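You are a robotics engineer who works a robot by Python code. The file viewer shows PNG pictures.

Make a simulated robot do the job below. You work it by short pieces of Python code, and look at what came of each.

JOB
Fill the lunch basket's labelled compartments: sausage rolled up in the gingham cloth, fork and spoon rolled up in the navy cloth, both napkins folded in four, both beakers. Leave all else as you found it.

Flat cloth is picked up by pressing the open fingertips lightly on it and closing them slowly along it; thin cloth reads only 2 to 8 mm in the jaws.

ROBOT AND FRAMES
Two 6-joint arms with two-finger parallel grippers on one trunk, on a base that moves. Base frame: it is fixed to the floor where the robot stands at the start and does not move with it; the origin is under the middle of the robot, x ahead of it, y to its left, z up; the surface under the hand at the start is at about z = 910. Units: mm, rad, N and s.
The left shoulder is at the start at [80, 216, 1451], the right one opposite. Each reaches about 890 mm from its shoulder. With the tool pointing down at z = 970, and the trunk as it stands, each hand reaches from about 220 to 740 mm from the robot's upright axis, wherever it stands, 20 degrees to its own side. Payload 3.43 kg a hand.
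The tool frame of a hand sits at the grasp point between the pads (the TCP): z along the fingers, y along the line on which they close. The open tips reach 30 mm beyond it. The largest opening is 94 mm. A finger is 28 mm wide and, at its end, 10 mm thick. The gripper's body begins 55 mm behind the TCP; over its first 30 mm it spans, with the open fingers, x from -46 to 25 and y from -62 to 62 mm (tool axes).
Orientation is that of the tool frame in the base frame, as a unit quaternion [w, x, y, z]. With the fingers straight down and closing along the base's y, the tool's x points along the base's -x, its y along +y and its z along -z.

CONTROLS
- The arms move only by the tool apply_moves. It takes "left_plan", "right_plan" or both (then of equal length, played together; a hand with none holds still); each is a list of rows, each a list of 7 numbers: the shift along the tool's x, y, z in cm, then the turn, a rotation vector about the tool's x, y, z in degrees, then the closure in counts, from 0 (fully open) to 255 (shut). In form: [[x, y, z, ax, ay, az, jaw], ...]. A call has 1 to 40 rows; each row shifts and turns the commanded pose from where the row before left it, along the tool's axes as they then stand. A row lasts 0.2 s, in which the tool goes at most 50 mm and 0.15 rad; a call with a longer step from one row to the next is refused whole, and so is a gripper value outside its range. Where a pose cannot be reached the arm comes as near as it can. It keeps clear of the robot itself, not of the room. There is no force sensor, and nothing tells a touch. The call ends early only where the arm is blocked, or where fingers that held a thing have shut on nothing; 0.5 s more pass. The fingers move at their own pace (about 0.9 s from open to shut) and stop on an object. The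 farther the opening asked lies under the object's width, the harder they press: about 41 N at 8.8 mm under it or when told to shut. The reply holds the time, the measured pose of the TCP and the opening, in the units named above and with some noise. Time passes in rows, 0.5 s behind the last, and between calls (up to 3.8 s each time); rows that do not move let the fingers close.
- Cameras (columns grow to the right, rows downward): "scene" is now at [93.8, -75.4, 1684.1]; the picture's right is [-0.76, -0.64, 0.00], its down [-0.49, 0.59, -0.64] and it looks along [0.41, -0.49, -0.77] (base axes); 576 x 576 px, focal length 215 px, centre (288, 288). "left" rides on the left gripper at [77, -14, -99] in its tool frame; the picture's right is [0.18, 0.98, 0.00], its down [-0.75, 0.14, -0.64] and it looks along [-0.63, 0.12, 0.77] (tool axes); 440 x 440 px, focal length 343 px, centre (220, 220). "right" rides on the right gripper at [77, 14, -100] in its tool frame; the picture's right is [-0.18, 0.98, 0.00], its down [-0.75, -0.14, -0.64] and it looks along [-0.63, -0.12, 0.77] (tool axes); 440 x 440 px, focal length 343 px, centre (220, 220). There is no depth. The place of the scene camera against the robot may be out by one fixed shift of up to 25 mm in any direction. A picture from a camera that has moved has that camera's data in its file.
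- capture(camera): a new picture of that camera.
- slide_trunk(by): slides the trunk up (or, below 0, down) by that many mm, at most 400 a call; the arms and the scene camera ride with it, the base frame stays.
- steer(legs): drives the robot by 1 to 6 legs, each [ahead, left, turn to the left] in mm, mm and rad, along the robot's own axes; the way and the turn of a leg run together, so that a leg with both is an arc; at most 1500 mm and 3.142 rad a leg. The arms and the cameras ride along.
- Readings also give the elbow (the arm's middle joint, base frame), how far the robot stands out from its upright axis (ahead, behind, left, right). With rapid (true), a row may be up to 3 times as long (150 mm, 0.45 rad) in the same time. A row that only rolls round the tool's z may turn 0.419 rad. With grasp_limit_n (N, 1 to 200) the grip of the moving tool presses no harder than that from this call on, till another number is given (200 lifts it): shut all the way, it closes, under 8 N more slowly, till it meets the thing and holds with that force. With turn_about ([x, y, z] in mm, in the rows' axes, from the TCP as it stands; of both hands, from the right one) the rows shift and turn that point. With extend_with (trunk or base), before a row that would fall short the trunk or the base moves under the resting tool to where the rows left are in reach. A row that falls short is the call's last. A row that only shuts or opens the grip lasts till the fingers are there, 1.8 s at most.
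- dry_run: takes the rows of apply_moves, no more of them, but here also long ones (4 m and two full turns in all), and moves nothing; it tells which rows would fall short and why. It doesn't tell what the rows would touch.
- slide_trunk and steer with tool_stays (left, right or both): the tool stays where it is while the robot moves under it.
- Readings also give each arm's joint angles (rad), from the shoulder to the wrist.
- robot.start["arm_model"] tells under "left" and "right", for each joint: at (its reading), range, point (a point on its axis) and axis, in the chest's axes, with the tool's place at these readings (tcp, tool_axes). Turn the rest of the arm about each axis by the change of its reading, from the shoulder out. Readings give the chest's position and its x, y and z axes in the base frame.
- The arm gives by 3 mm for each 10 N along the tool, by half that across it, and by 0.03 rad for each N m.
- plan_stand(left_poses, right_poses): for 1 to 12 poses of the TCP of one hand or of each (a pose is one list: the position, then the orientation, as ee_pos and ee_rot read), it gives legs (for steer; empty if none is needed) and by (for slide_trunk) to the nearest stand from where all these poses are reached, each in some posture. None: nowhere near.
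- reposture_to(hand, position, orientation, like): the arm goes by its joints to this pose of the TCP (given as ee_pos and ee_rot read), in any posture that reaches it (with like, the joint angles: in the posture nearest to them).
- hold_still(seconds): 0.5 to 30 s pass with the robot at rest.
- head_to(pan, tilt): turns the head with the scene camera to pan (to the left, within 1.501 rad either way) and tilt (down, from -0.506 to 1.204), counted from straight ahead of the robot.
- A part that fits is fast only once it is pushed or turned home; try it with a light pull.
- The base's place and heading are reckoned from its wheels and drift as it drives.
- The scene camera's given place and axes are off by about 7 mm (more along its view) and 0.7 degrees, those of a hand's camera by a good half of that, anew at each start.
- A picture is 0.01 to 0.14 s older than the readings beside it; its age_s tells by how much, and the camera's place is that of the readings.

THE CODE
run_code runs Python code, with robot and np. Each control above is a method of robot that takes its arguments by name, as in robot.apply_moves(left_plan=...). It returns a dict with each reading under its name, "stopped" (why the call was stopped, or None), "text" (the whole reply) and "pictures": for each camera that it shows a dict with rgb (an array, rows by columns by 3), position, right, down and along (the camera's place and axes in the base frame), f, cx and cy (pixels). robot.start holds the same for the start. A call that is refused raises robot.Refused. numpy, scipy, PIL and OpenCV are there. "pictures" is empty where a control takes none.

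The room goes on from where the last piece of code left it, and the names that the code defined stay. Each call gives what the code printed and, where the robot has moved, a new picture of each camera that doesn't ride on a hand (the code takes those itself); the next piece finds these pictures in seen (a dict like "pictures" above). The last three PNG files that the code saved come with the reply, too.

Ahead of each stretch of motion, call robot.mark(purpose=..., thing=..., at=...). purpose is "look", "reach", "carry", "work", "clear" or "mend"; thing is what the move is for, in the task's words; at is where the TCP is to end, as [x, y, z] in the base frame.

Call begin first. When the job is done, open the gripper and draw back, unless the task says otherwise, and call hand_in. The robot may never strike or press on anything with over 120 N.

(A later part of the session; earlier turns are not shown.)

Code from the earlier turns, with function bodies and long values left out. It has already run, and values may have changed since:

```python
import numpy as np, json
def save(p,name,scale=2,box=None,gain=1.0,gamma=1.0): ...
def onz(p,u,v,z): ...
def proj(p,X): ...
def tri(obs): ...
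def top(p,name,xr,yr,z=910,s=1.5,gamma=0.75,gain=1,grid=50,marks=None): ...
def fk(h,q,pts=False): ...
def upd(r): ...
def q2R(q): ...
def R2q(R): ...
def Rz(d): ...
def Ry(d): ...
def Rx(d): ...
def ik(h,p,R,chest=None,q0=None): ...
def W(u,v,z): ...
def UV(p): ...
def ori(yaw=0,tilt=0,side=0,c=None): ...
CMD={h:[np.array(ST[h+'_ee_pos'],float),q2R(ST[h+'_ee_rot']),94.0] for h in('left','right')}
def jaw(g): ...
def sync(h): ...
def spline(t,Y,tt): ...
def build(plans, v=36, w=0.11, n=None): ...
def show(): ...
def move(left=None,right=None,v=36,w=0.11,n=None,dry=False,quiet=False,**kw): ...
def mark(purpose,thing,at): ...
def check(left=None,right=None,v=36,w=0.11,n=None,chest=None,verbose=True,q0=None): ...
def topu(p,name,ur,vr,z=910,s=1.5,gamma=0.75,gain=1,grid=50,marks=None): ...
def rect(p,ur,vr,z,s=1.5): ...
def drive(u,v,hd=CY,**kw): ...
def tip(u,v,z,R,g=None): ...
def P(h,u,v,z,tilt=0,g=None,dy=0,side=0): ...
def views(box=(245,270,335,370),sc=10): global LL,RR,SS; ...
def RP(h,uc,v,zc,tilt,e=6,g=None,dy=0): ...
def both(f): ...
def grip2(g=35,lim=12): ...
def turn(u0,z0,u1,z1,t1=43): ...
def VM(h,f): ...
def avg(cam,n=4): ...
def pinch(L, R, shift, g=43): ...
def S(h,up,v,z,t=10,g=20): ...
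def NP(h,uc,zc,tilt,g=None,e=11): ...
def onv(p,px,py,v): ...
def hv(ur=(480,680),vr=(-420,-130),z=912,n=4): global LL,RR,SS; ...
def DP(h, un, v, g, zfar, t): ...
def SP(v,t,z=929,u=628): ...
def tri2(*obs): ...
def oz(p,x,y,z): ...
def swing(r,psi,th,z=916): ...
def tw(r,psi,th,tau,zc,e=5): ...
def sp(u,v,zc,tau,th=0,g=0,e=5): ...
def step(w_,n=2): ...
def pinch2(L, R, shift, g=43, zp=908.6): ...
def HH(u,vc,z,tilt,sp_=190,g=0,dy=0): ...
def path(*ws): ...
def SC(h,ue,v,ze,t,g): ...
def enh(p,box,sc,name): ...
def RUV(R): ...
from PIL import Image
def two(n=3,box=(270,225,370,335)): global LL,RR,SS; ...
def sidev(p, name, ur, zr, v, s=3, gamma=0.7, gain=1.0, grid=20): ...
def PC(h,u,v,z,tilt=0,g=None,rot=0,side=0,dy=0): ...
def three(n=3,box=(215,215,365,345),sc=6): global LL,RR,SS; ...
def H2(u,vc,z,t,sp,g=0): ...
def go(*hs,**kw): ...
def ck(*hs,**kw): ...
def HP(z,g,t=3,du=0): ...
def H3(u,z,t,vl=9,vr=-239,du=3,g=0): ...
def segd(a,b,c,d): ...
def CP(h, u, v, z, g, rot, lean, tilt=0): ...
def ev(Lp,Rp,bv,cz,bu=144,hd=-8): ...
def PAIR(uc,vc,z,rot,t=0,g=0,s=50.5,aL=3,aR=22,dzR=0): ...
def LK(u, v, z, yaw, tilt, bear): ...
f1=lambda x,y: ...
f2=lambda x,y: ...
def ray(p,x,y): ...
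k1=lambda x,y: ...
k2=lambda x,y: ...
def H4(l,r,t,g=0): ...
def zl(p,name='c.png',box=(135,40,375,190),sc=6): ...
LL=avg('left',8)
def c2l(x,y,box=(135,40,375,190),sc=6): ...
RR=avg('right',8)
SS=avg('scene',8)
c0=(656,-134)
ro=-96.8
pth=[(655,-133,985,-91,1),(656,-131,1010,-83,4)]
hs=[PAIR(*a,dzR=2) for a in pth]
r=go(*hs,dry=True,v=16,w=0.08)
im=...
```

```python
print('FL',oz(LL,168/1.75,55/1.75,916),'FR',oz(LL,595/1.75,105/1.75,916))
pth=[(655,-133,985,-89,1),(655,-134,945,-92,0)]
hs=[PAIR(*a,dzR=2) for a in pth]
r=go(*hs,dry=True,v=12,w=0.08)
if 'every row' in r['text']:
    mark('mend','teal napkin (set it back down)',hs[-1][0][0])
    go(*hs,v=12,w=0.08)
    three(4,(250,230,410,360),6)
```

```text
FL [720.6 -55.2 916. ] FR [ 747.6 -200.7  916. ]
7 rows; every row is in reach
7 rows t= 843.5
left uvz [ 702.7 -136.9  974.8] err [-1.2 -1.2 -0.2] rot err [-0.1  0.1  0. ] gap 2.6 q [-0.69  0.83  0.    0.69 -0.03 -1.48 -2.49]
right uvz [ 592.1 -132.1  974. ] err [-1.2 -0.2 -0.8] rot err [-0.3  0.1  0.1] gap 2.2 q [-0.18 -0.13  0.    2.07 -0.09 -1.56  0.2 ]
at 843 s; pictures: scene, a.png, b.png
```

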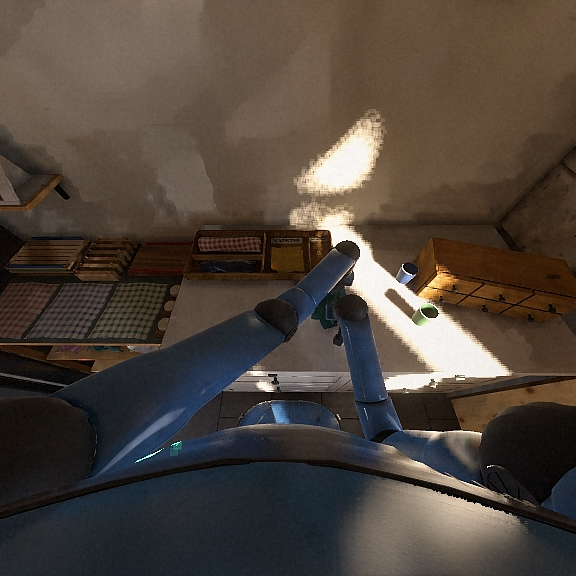

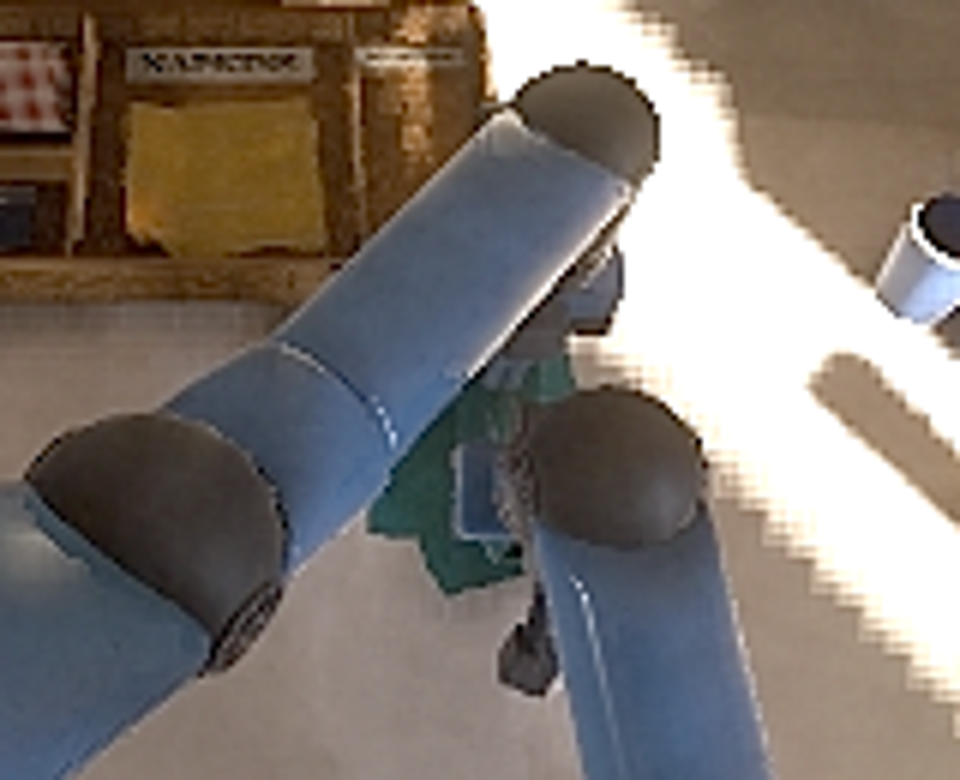

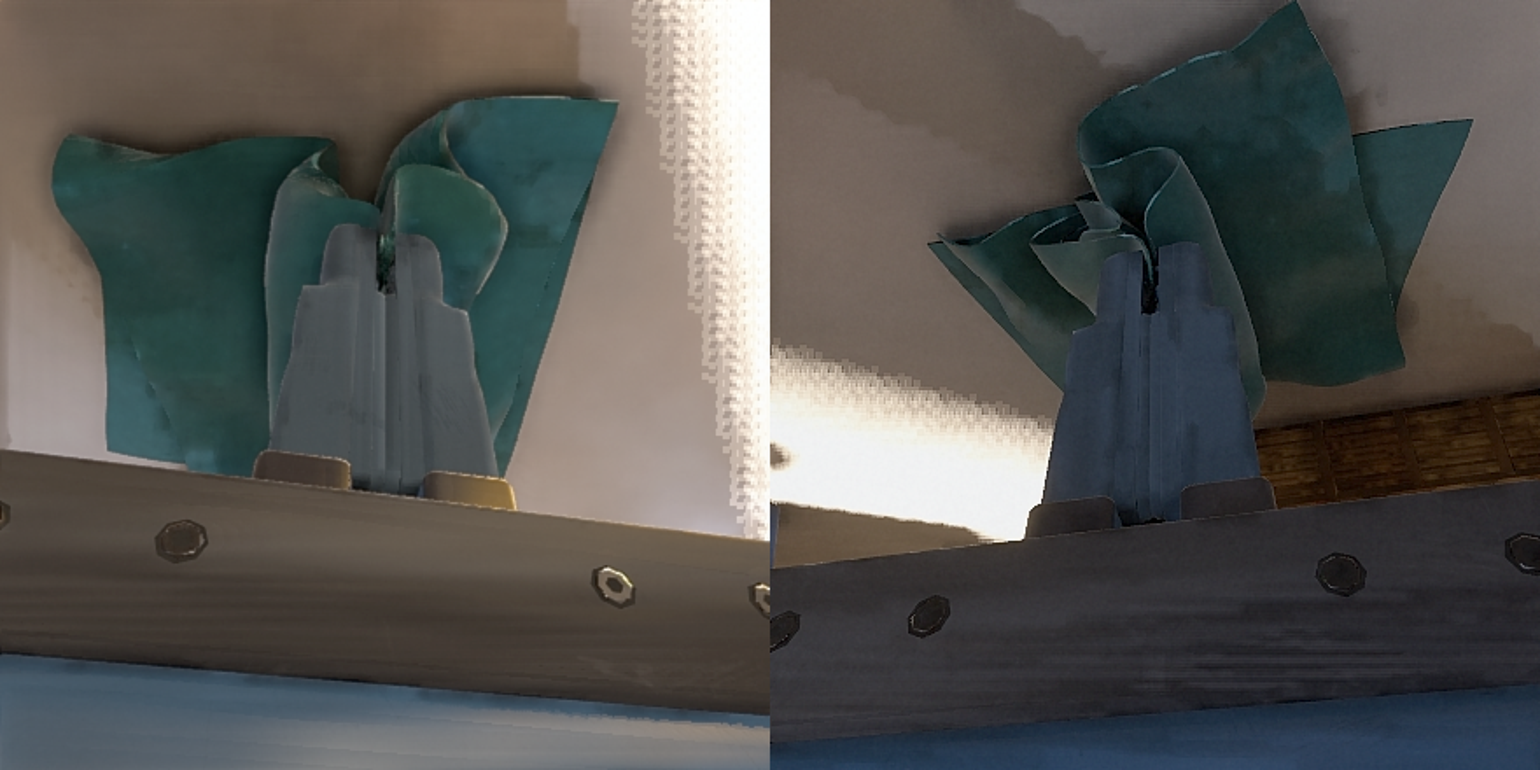

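```python
print('FL',oz(LL,68/1.75,136/1.75,918),'FR',oz(LL,618/1.75,101/1.75,913))
hs=[PAIR(655,-128,938,-92,0,0,dzR=2),PAIR(655,-127,940,-92,0,22,dzR=2),PAIR(656,-127,985,-88,0,28,dzR=2),PAIR(680,-127,1000,-50,4,36,s=58,aL=-2,aR=16),
    (PC('left',712,-66,985,3,40,-8,-10),PC('right',728,-186,985,3,40,0,10))]
print([ev(a,b,34,1450,bu=143)[:2] for a,b in hs])
ok=ck(*hs); r=go(*hs,dry=True,v=26,w=0.12,n=[1,3,2,1,1])
if ok and 'every row' in r['text']:
    mark('mend','teal napkin (ends of its fold)',hs[-1][0][0])
    go(*hs,v=26,w=0.12,n=[1,3,2,1,1])
    three(4,(250,230,410,360),6)
```

```text
FL [719.6 -55.8 918. ] FR [ 747.3 -193.1  913. ]
[(array([0., 0.]), array([113., 113., 177., 130.])), (array([0., 0.]), array([113., 113., 177., 130.])), (array([0., 0.]), array([116., 115., 177., 130.])), (array([0., 0.]), array([181., 176., 189., 144.])), (array([0., 0.]), array([201., 200., 197., 152.]))]
left 19 rows; bad [] [] qmin [-0.68  0.62  0.    0.68 -0.03 -1.72 -2.5 ] qmax [-0.51  0.84  0.    1.2   0.15 -1.46 -1.18] maxstep 0.1 elbow zmin 1175
right 19 rows; bad [] [] qmin [-0.2  -0.13  0.    1.5  -0.09 -1.91 -1.6 ] qmax [ 0.09  0.44  0.    2.16  0.2  -1.54  0.23] maxstep 0.14 elbow zmin 1085
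20 rows; every row is in reach
20 rows t= 854.0
left uvz [ 709.8  -61.2 1013.8] err [-1.4 -0.6 -0.7] rot err [-0.1  0.2 -0.2] gap 40.3 q [-0.52  0.61  0.    1.2   0.15 -1.7  -1.18]
right uvz [ 725.4 -191.7 1013.1] err [-1.  -0.5 -1.4] rot err [-0.1  0.2  0.1] gap 39.6 q [ 0.09  0.43  0.    1.5   0.18 -1.9  -1.6 ]
at 854 s; pictures: scene, a.png, b.png
```

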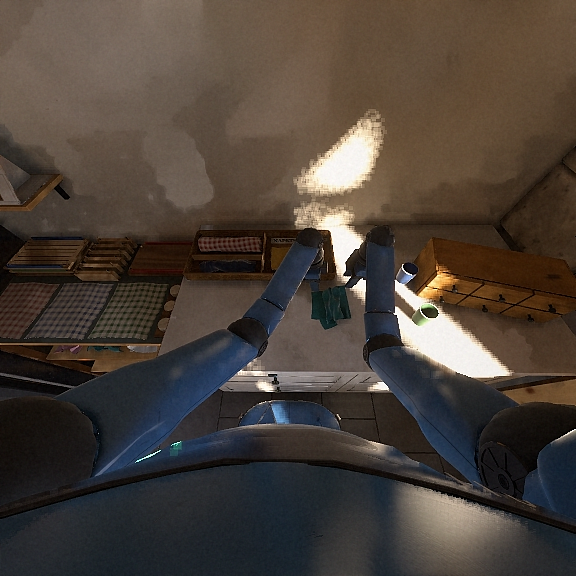

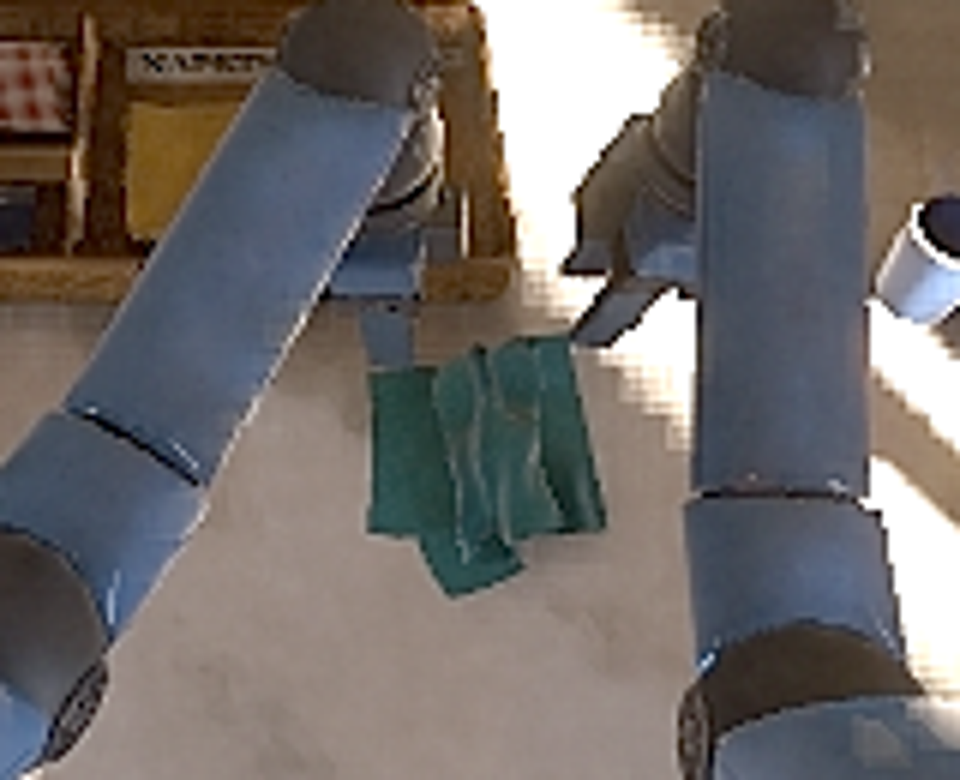

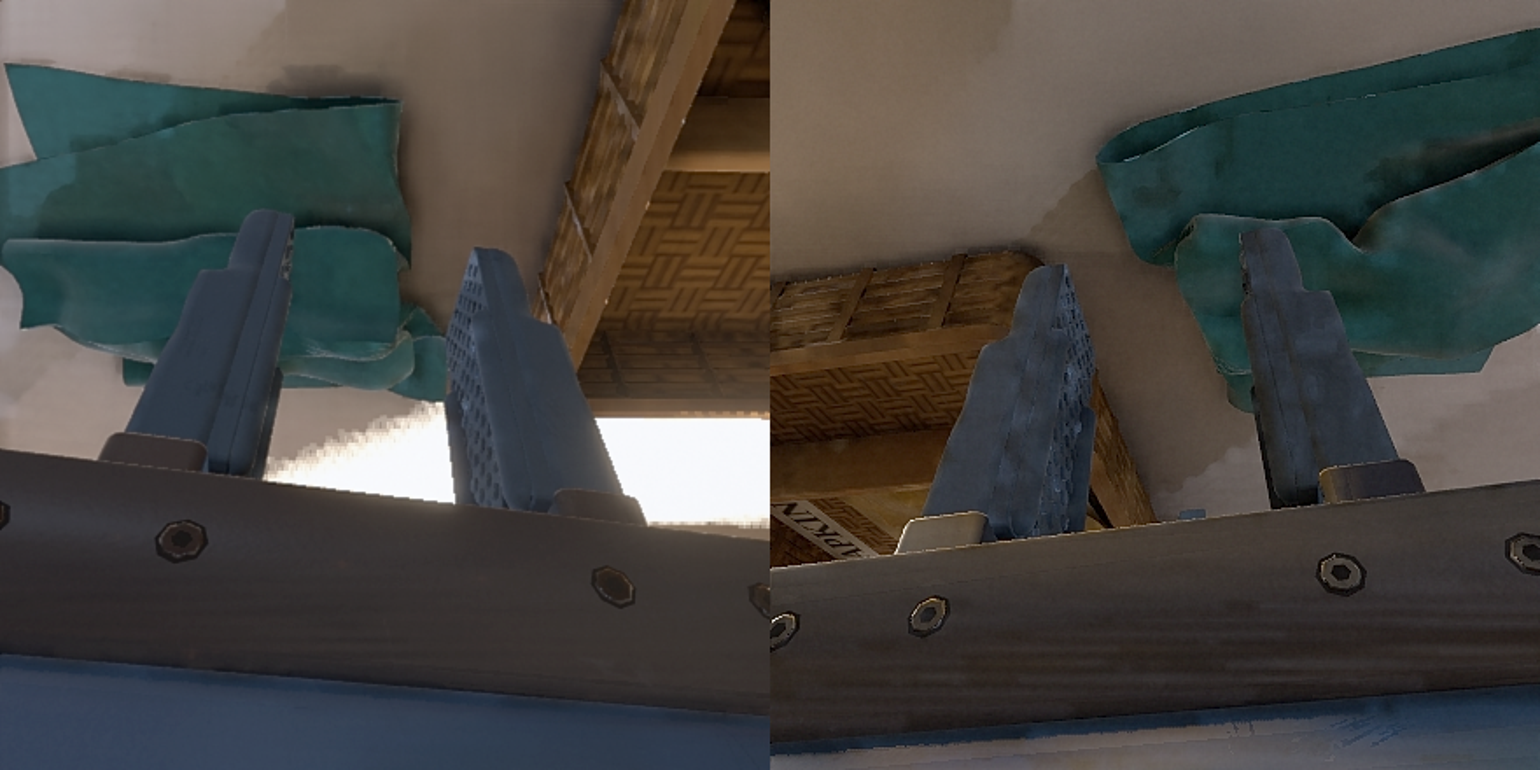

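```python
topu(LL,'a.png',(640,800),(-160,0),z=913,s=6,gamma=0.6,gain=1.3,grid=10)
topu(RR,'b.png',(640,800),(-260,-100),z=914,s=6,gamma=0.6,gain=1.3,grid=10)
topu(SS,'c.png',(540,820),(-260,0),z=915,s=3.6,gamma=0.6,gain=1.2,grid=20)
```

```text
at 854 s; pictures: a.png, b.png, c.png
```

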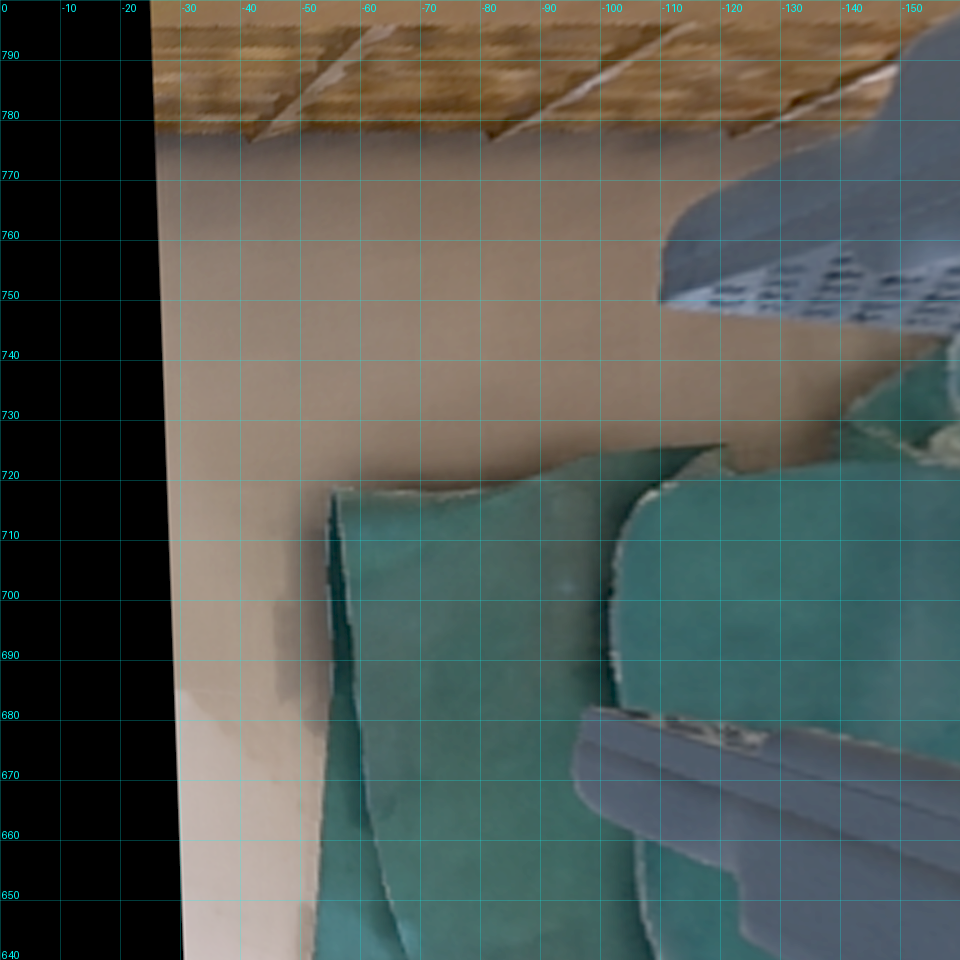

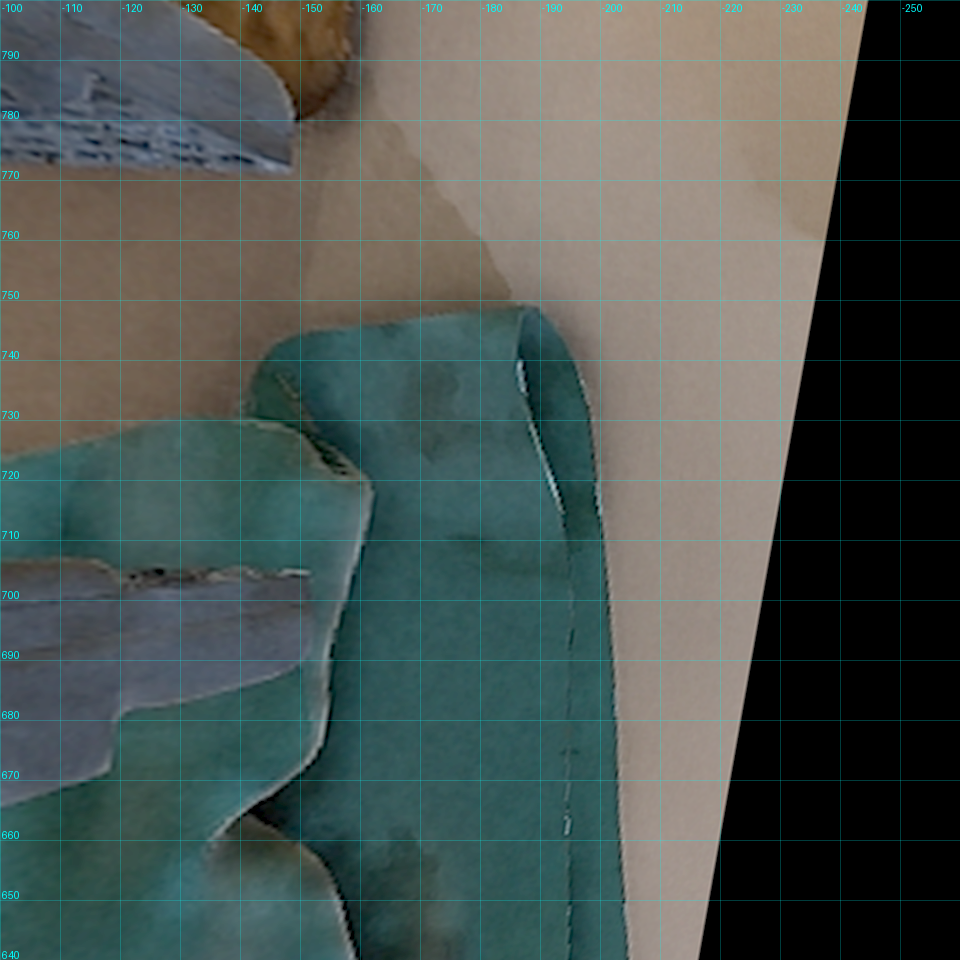

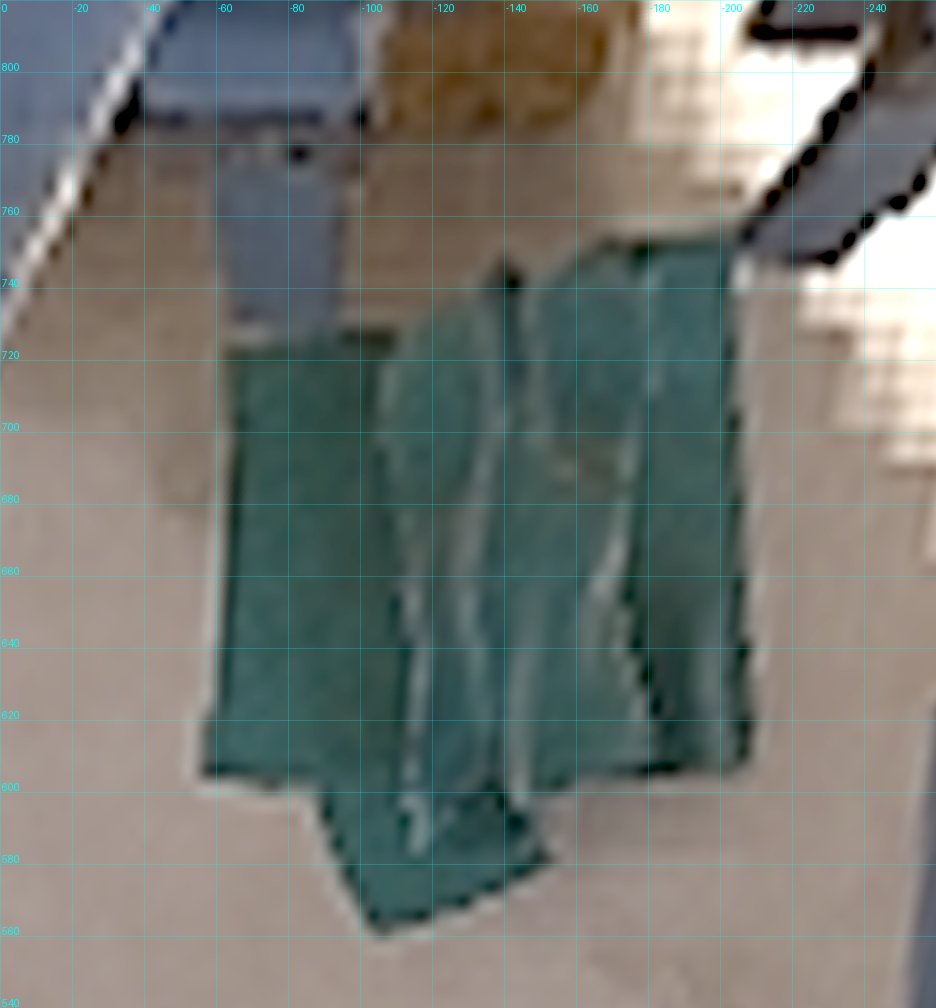

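```python
show()
three(6,(250,230,410,360),6)
BL=oz(LL,5/1.75,64/1.75,912); FLp=oz(LL,399/1.75,101/1.75,914)
print('BL',BL,'FL',FLp,np.linalg.norm(BL-FLp))
print('top left edge',[oz(LL,x/1.75,y/1.75,914) for x,y in((240,113),(140,138),(40,159),(0,168))])
print('FR',oz(RR,(1097-770)/1.75,160/1.75,916))
topu(SS,'c.png',(540,820),(-260,0),z=913,s=3.6,gamma=0.6,gain=1.2,grid=20)
```

```text
left uvz [ 709.8  -61.2 1013.8] err [-1.4 -0.6 -0.7] rot err [-0.1  0.2 -0.2] gap 40.3 q [-0.52  0.61  0.    1.2   0.15 -1.7  -1.18]
right uvz [ 725.4 -191.7 1013.1] err [-1.  -0.5 -1.4] rot err [-0.1  0.2  0.1] gap 39.6 q [ 0.09  0.43  0.    1.5   0.18 -1.9  -1.6 ]
BL [601.7 -48.9 912. ] FL [717.5 -55.  914. ] 115.97779959975094
top left edge [array([668.4, -60.3, 914. ]), array([635.5, -69.4, 914. ]), array([601.1, -77.7, 914. ]), array([586.7, -81.4, 914. ])]
FR [ 748.2 -189.4  916. ]
at 854 s; pictures: a.png, b.png, c.png
```

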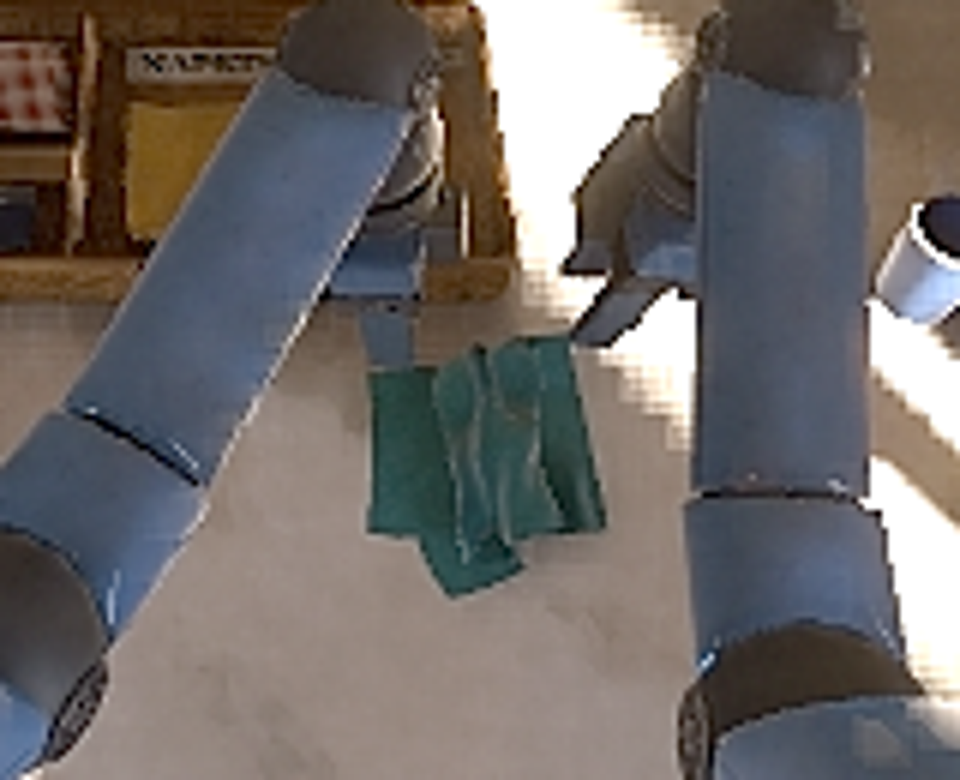

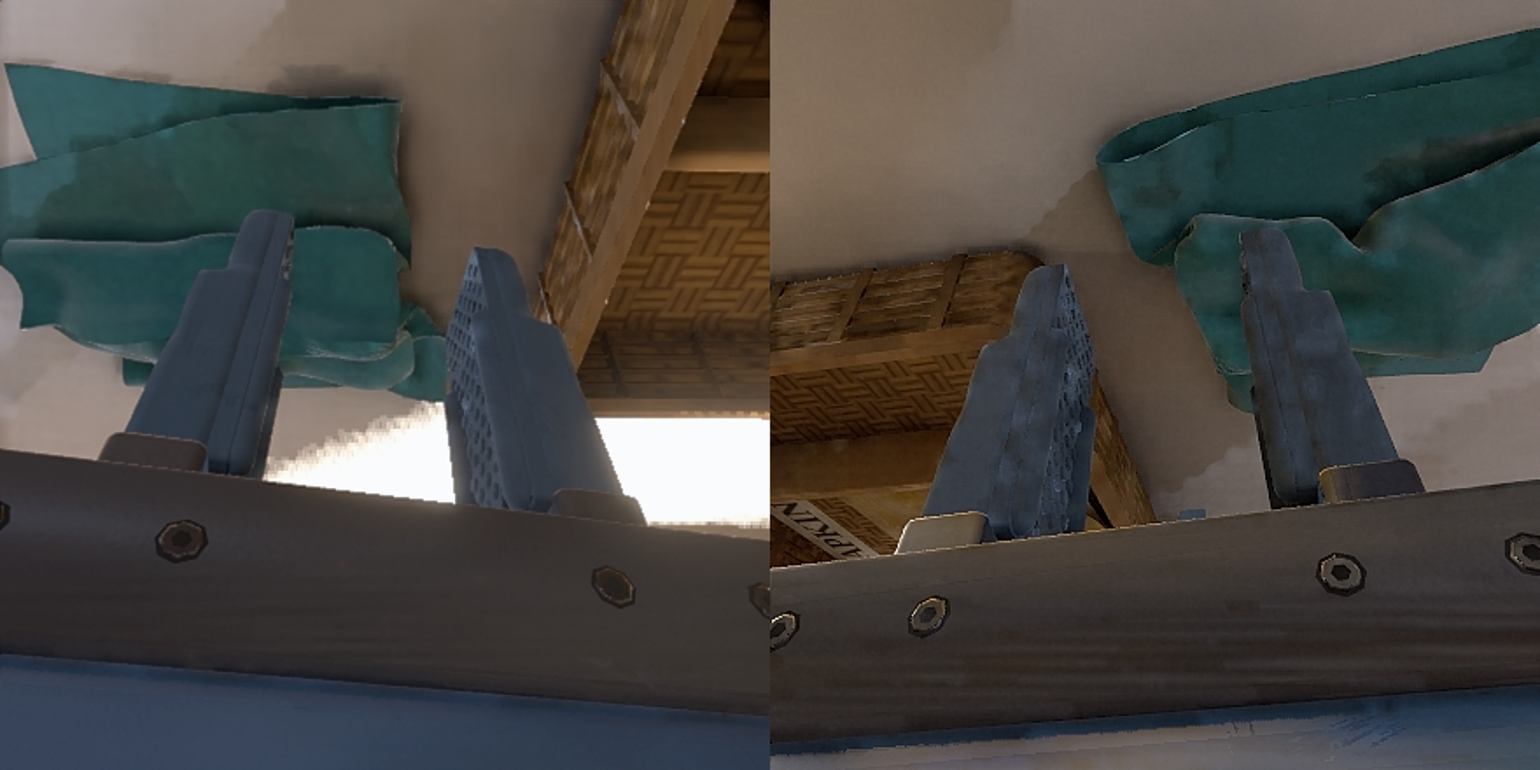

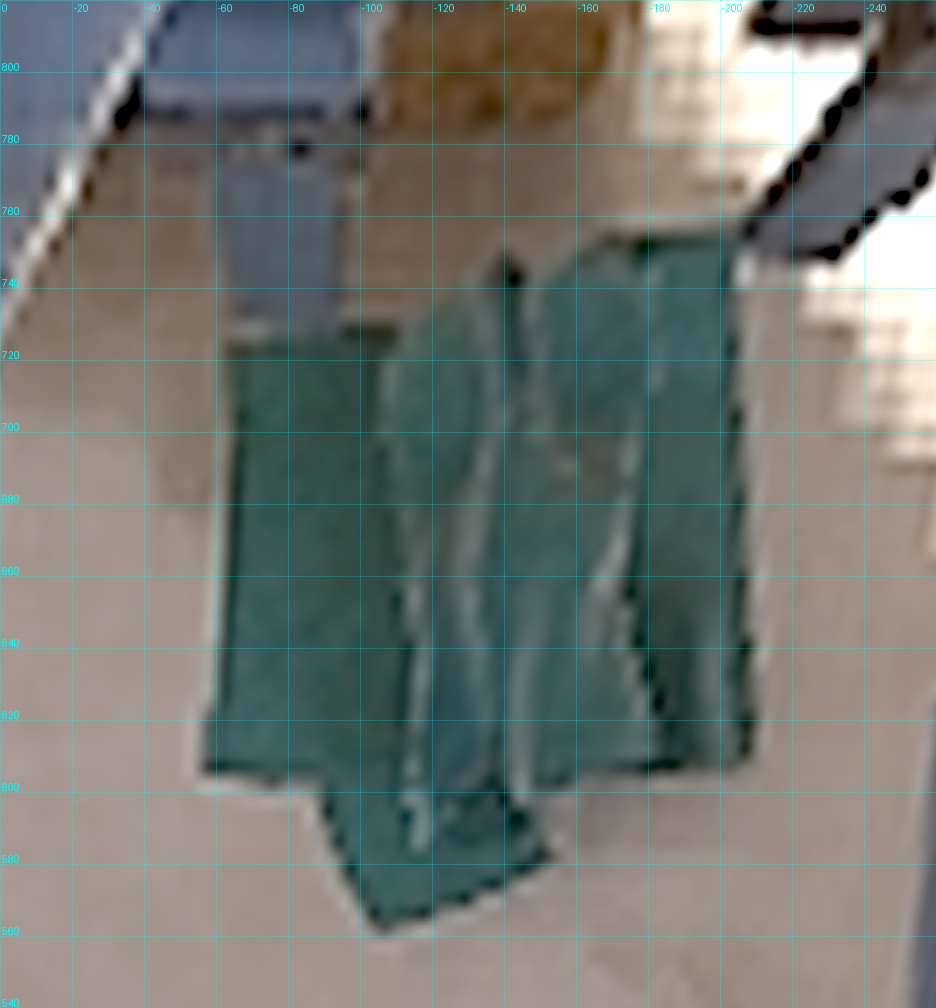

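```python
Lw=[PC('left',704,-72,965,1,48,-4,-6),PC('left',699,-74,935,0,51,-2,-3),PC('left',699,-74,922,0,51,-2,-2)]
Rw=[PC('right',640,-150,985,22,15,0,10),PC('right',612,-66,950,33,0,0,8),PC('right',616,-58,925,35,0,0,8)]
print([ev(a,b,34,1450,bu=143)[:2] for a,b in zip(Lw,Rw)])
ok=check(Lw,Rw); r=move(Lw,Rw,dry=True,v=28,w=0.11)
if ok and 'every row' in r['text']:
    mark('mend','teal napkin (left end of its fold)',Lw[-1][0])
    move(Lw,Rw,v=[30,26,12],w=0.11)
    three(4,(250,230,410,360),6)
    topu(LL,'c.png',(570,760),(-140,0),z=913,s=5,gamma=0.6,gain=1.3,grid=10)
```

```text
[(array([0., 0.]), array([200., 186., 206., 142.])), (array([0., 0.]), array([152., 147., 217., 136.])), (array([0., 0.]), array([152., 151., 218., 135.]))]
left 8 rows; bad [] [] qmin [-0.58  0.62  0.    0.91  0.03 -1.7  -1.18] qmax [-0.51  0.67  0.    1.2   0.14 -1.57 -1.03] maxstep 0.06 elbow zmin 1175
right 8 rows; bad [] [] qmin [-0.34 -0.21  0.    1.5  -0.07 -1.89 -1.6 ] qmax [ 0.09  0.44  0.    2.11  0.2  -1.15 -1.26] maxstep 0.17 elbow zmin 1085
9 rows; every row is in reach
11 rows t= 856.6
left uvz [698.5 -73.8 951.3] err [-0.6 -0.9 -0.7] rot err [-0.1 -0.2  0. ] gap 50.3 q [-0.58  0.67  0.    0.92  0.03 -1.57 -1.02]
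right uvz [597.8 -63.3 948.3] err [-1.1 -1.1 -1. ] rot err [-0.   0.3  0. ] gap 0.0 q [-0.34 -0.22  0.    1.99 -0.06 -1.16 -1.27]
at 857 s; pictures: scene, a.png, b.png, c.png
```

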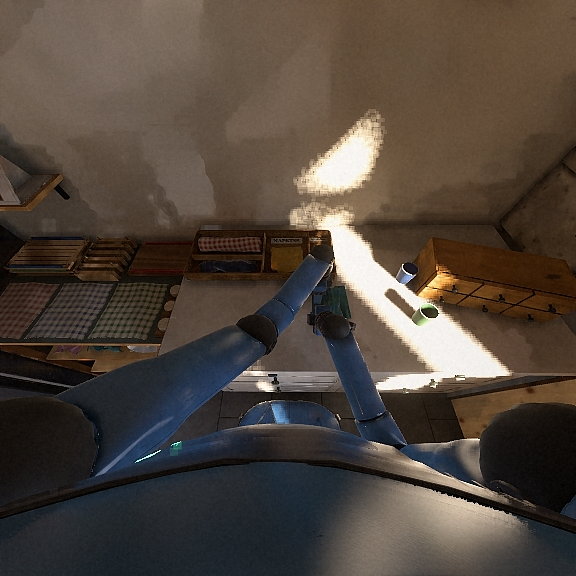

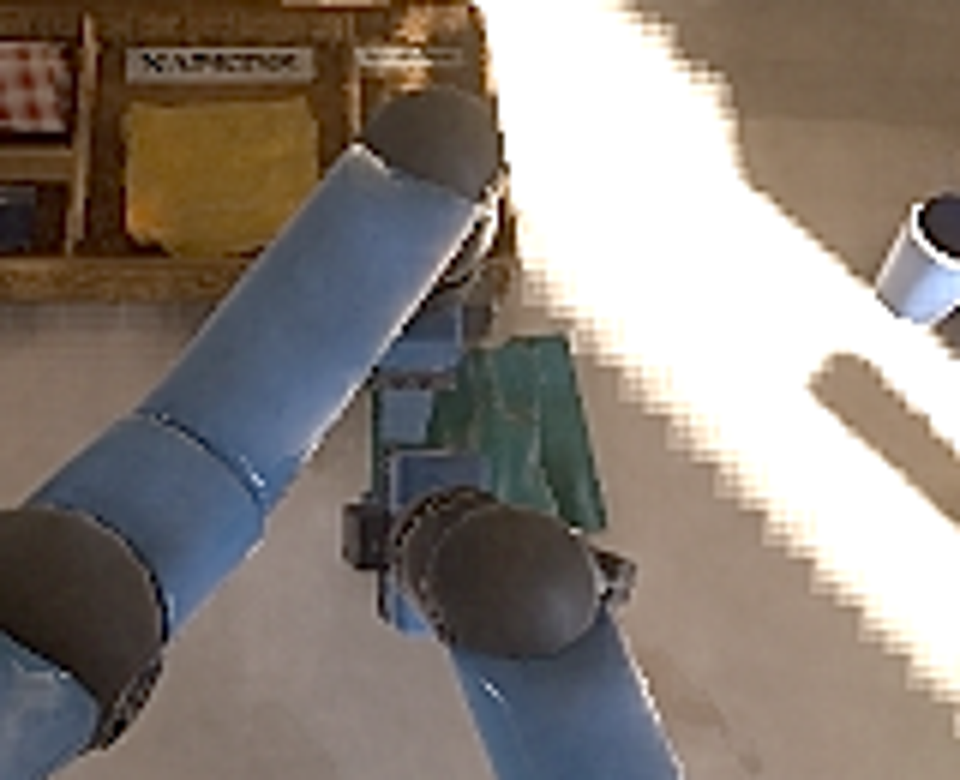

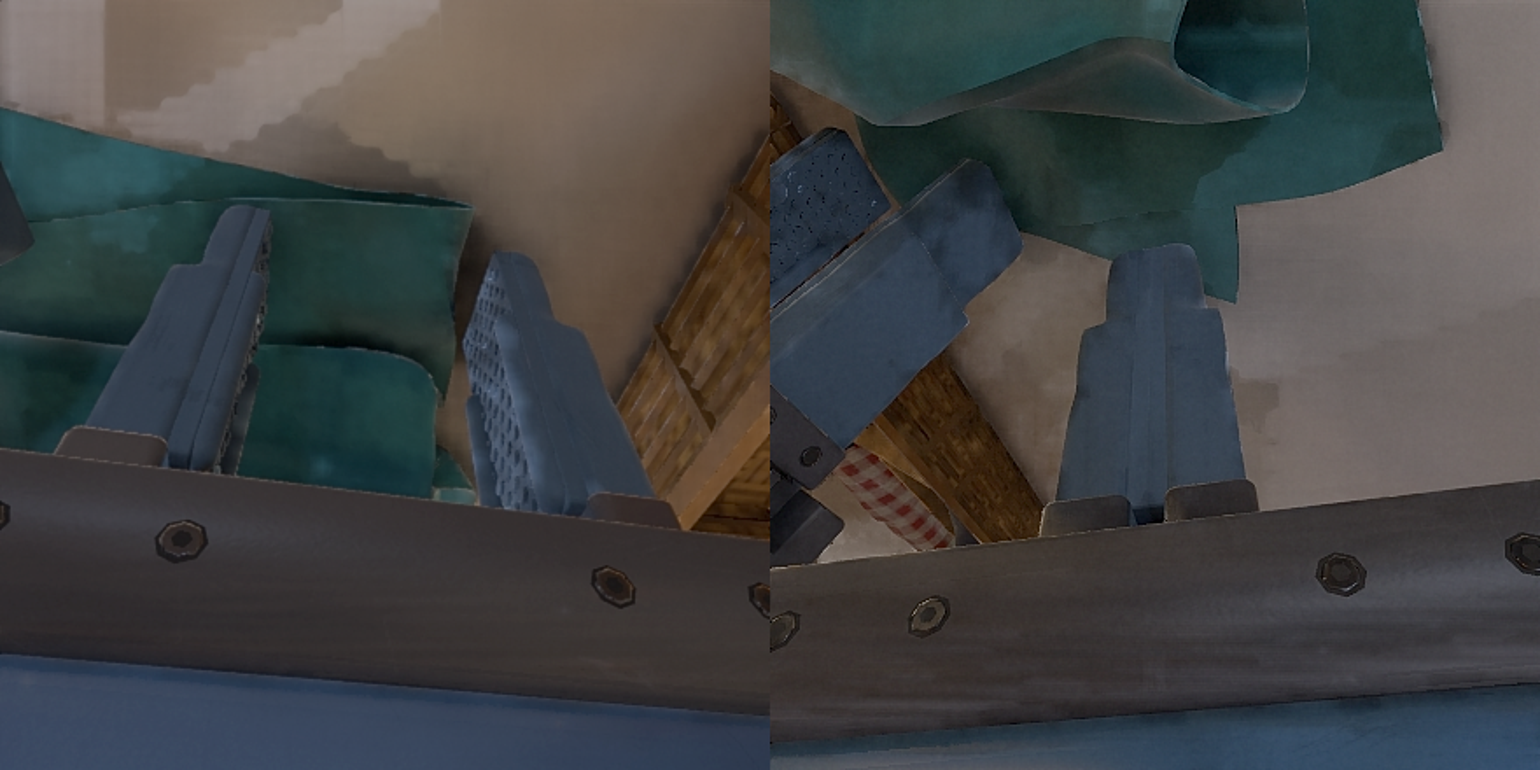

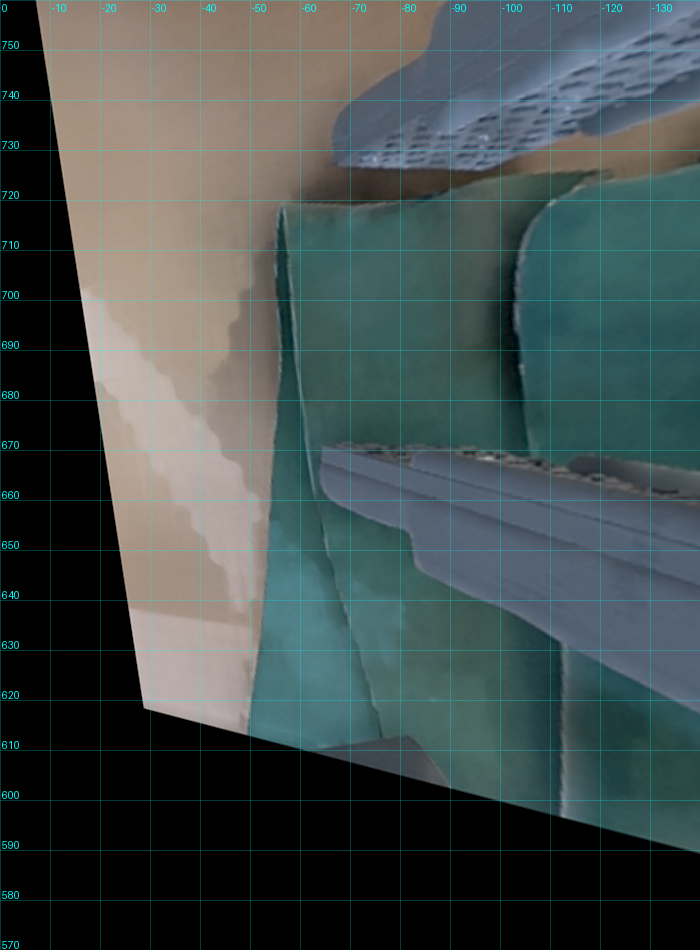

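```python
move([PC('left',699.5,-77,911.3,0.8,51,-2,-1)],[PC('right',616,-54,916.5,35,0,0,8)],n=[4])
three(4,(250,230,410,360),6)
```

```text
4 rows t= 857.8
left uvz [697.8 -77.2 942.3] err [-1.3 -0.8  1. ] rot err [ 0.   0.1 -0.1] gap 50.3 q [-0.6   0.69  0.    0.86  0.01 -1.52 -1.02]
right uvz [598.1 -58.6 942.1] err [-0.9 -0.5  1.3] rot err [-0.1  0.1 -0. ] gap 0.0 q [-0.35 -0.21  0.    1.96 -0.08 -1.13 -1.25]
at 858 s; pictures: scene, a.png, b.png
```

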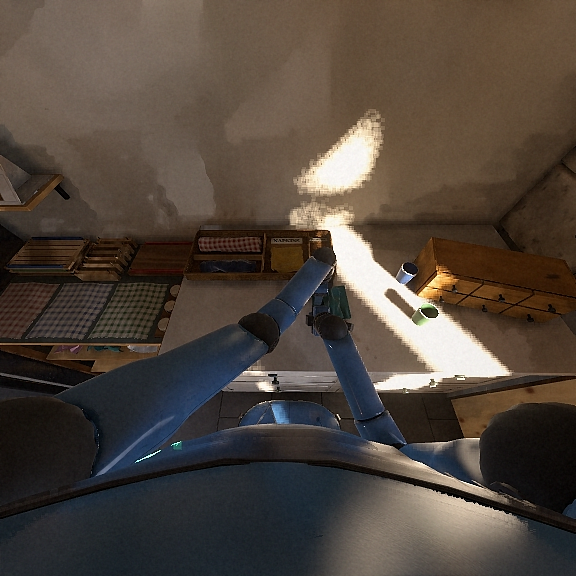

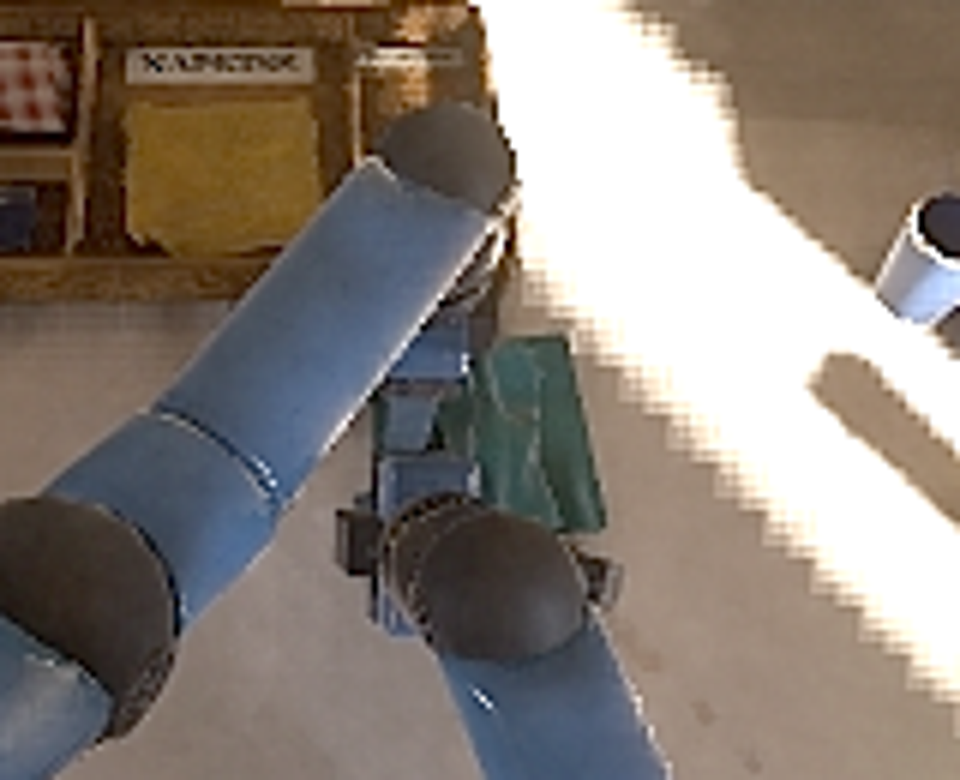

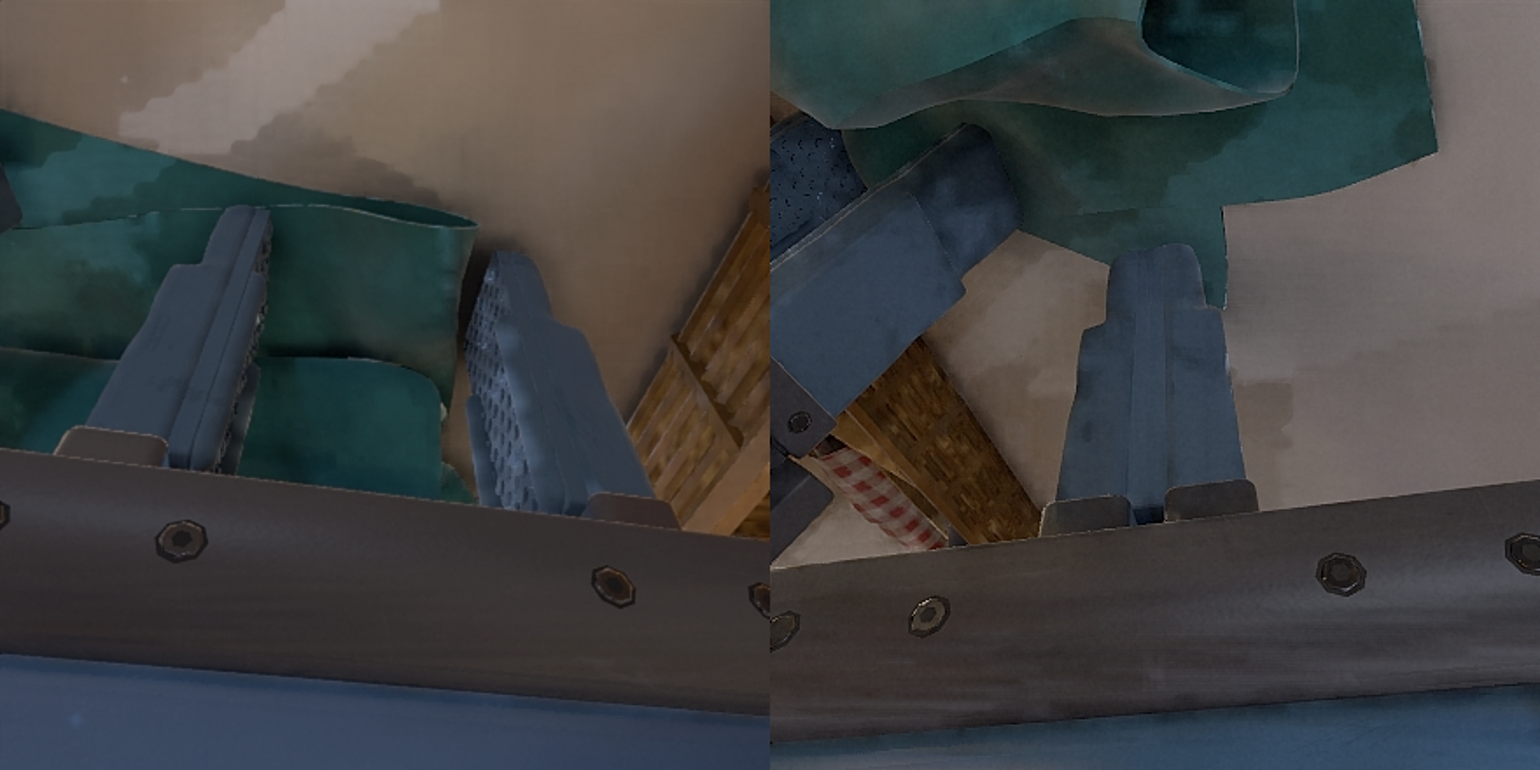

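```python
move([PC('left',699.5,-77,911.3,0.8,51,-2,-1),PC('left',725,-77,911.3,0.8,0,-2,-1)],[PC('right',616,-54,915.6,35,0,0,8)]*2,n=[1,13],grasp_limit_n=200)
three(4,(250,230,410,360),6)
```

```text
14 rows t= 861.2
left uvz [721.3 -77.3 942.1] err [-3.3 -0.8  0.8] rot err [-0.1  0.3 -0.2] gap 2.2 q [-0.57  0.79  0.    0.66  0.01 -1.44 -1.04]
right uvz [598.5 -58.1 942. ] err [-0.5  0.1  2.1] rot err [-0.2 -0.3 -0.1] gap 0.0 q [-0.35 -0.21  0.    1.96 -0.08 -1.13 -1.25]
at 861 s; pictures: scene, a.png, b.png
```

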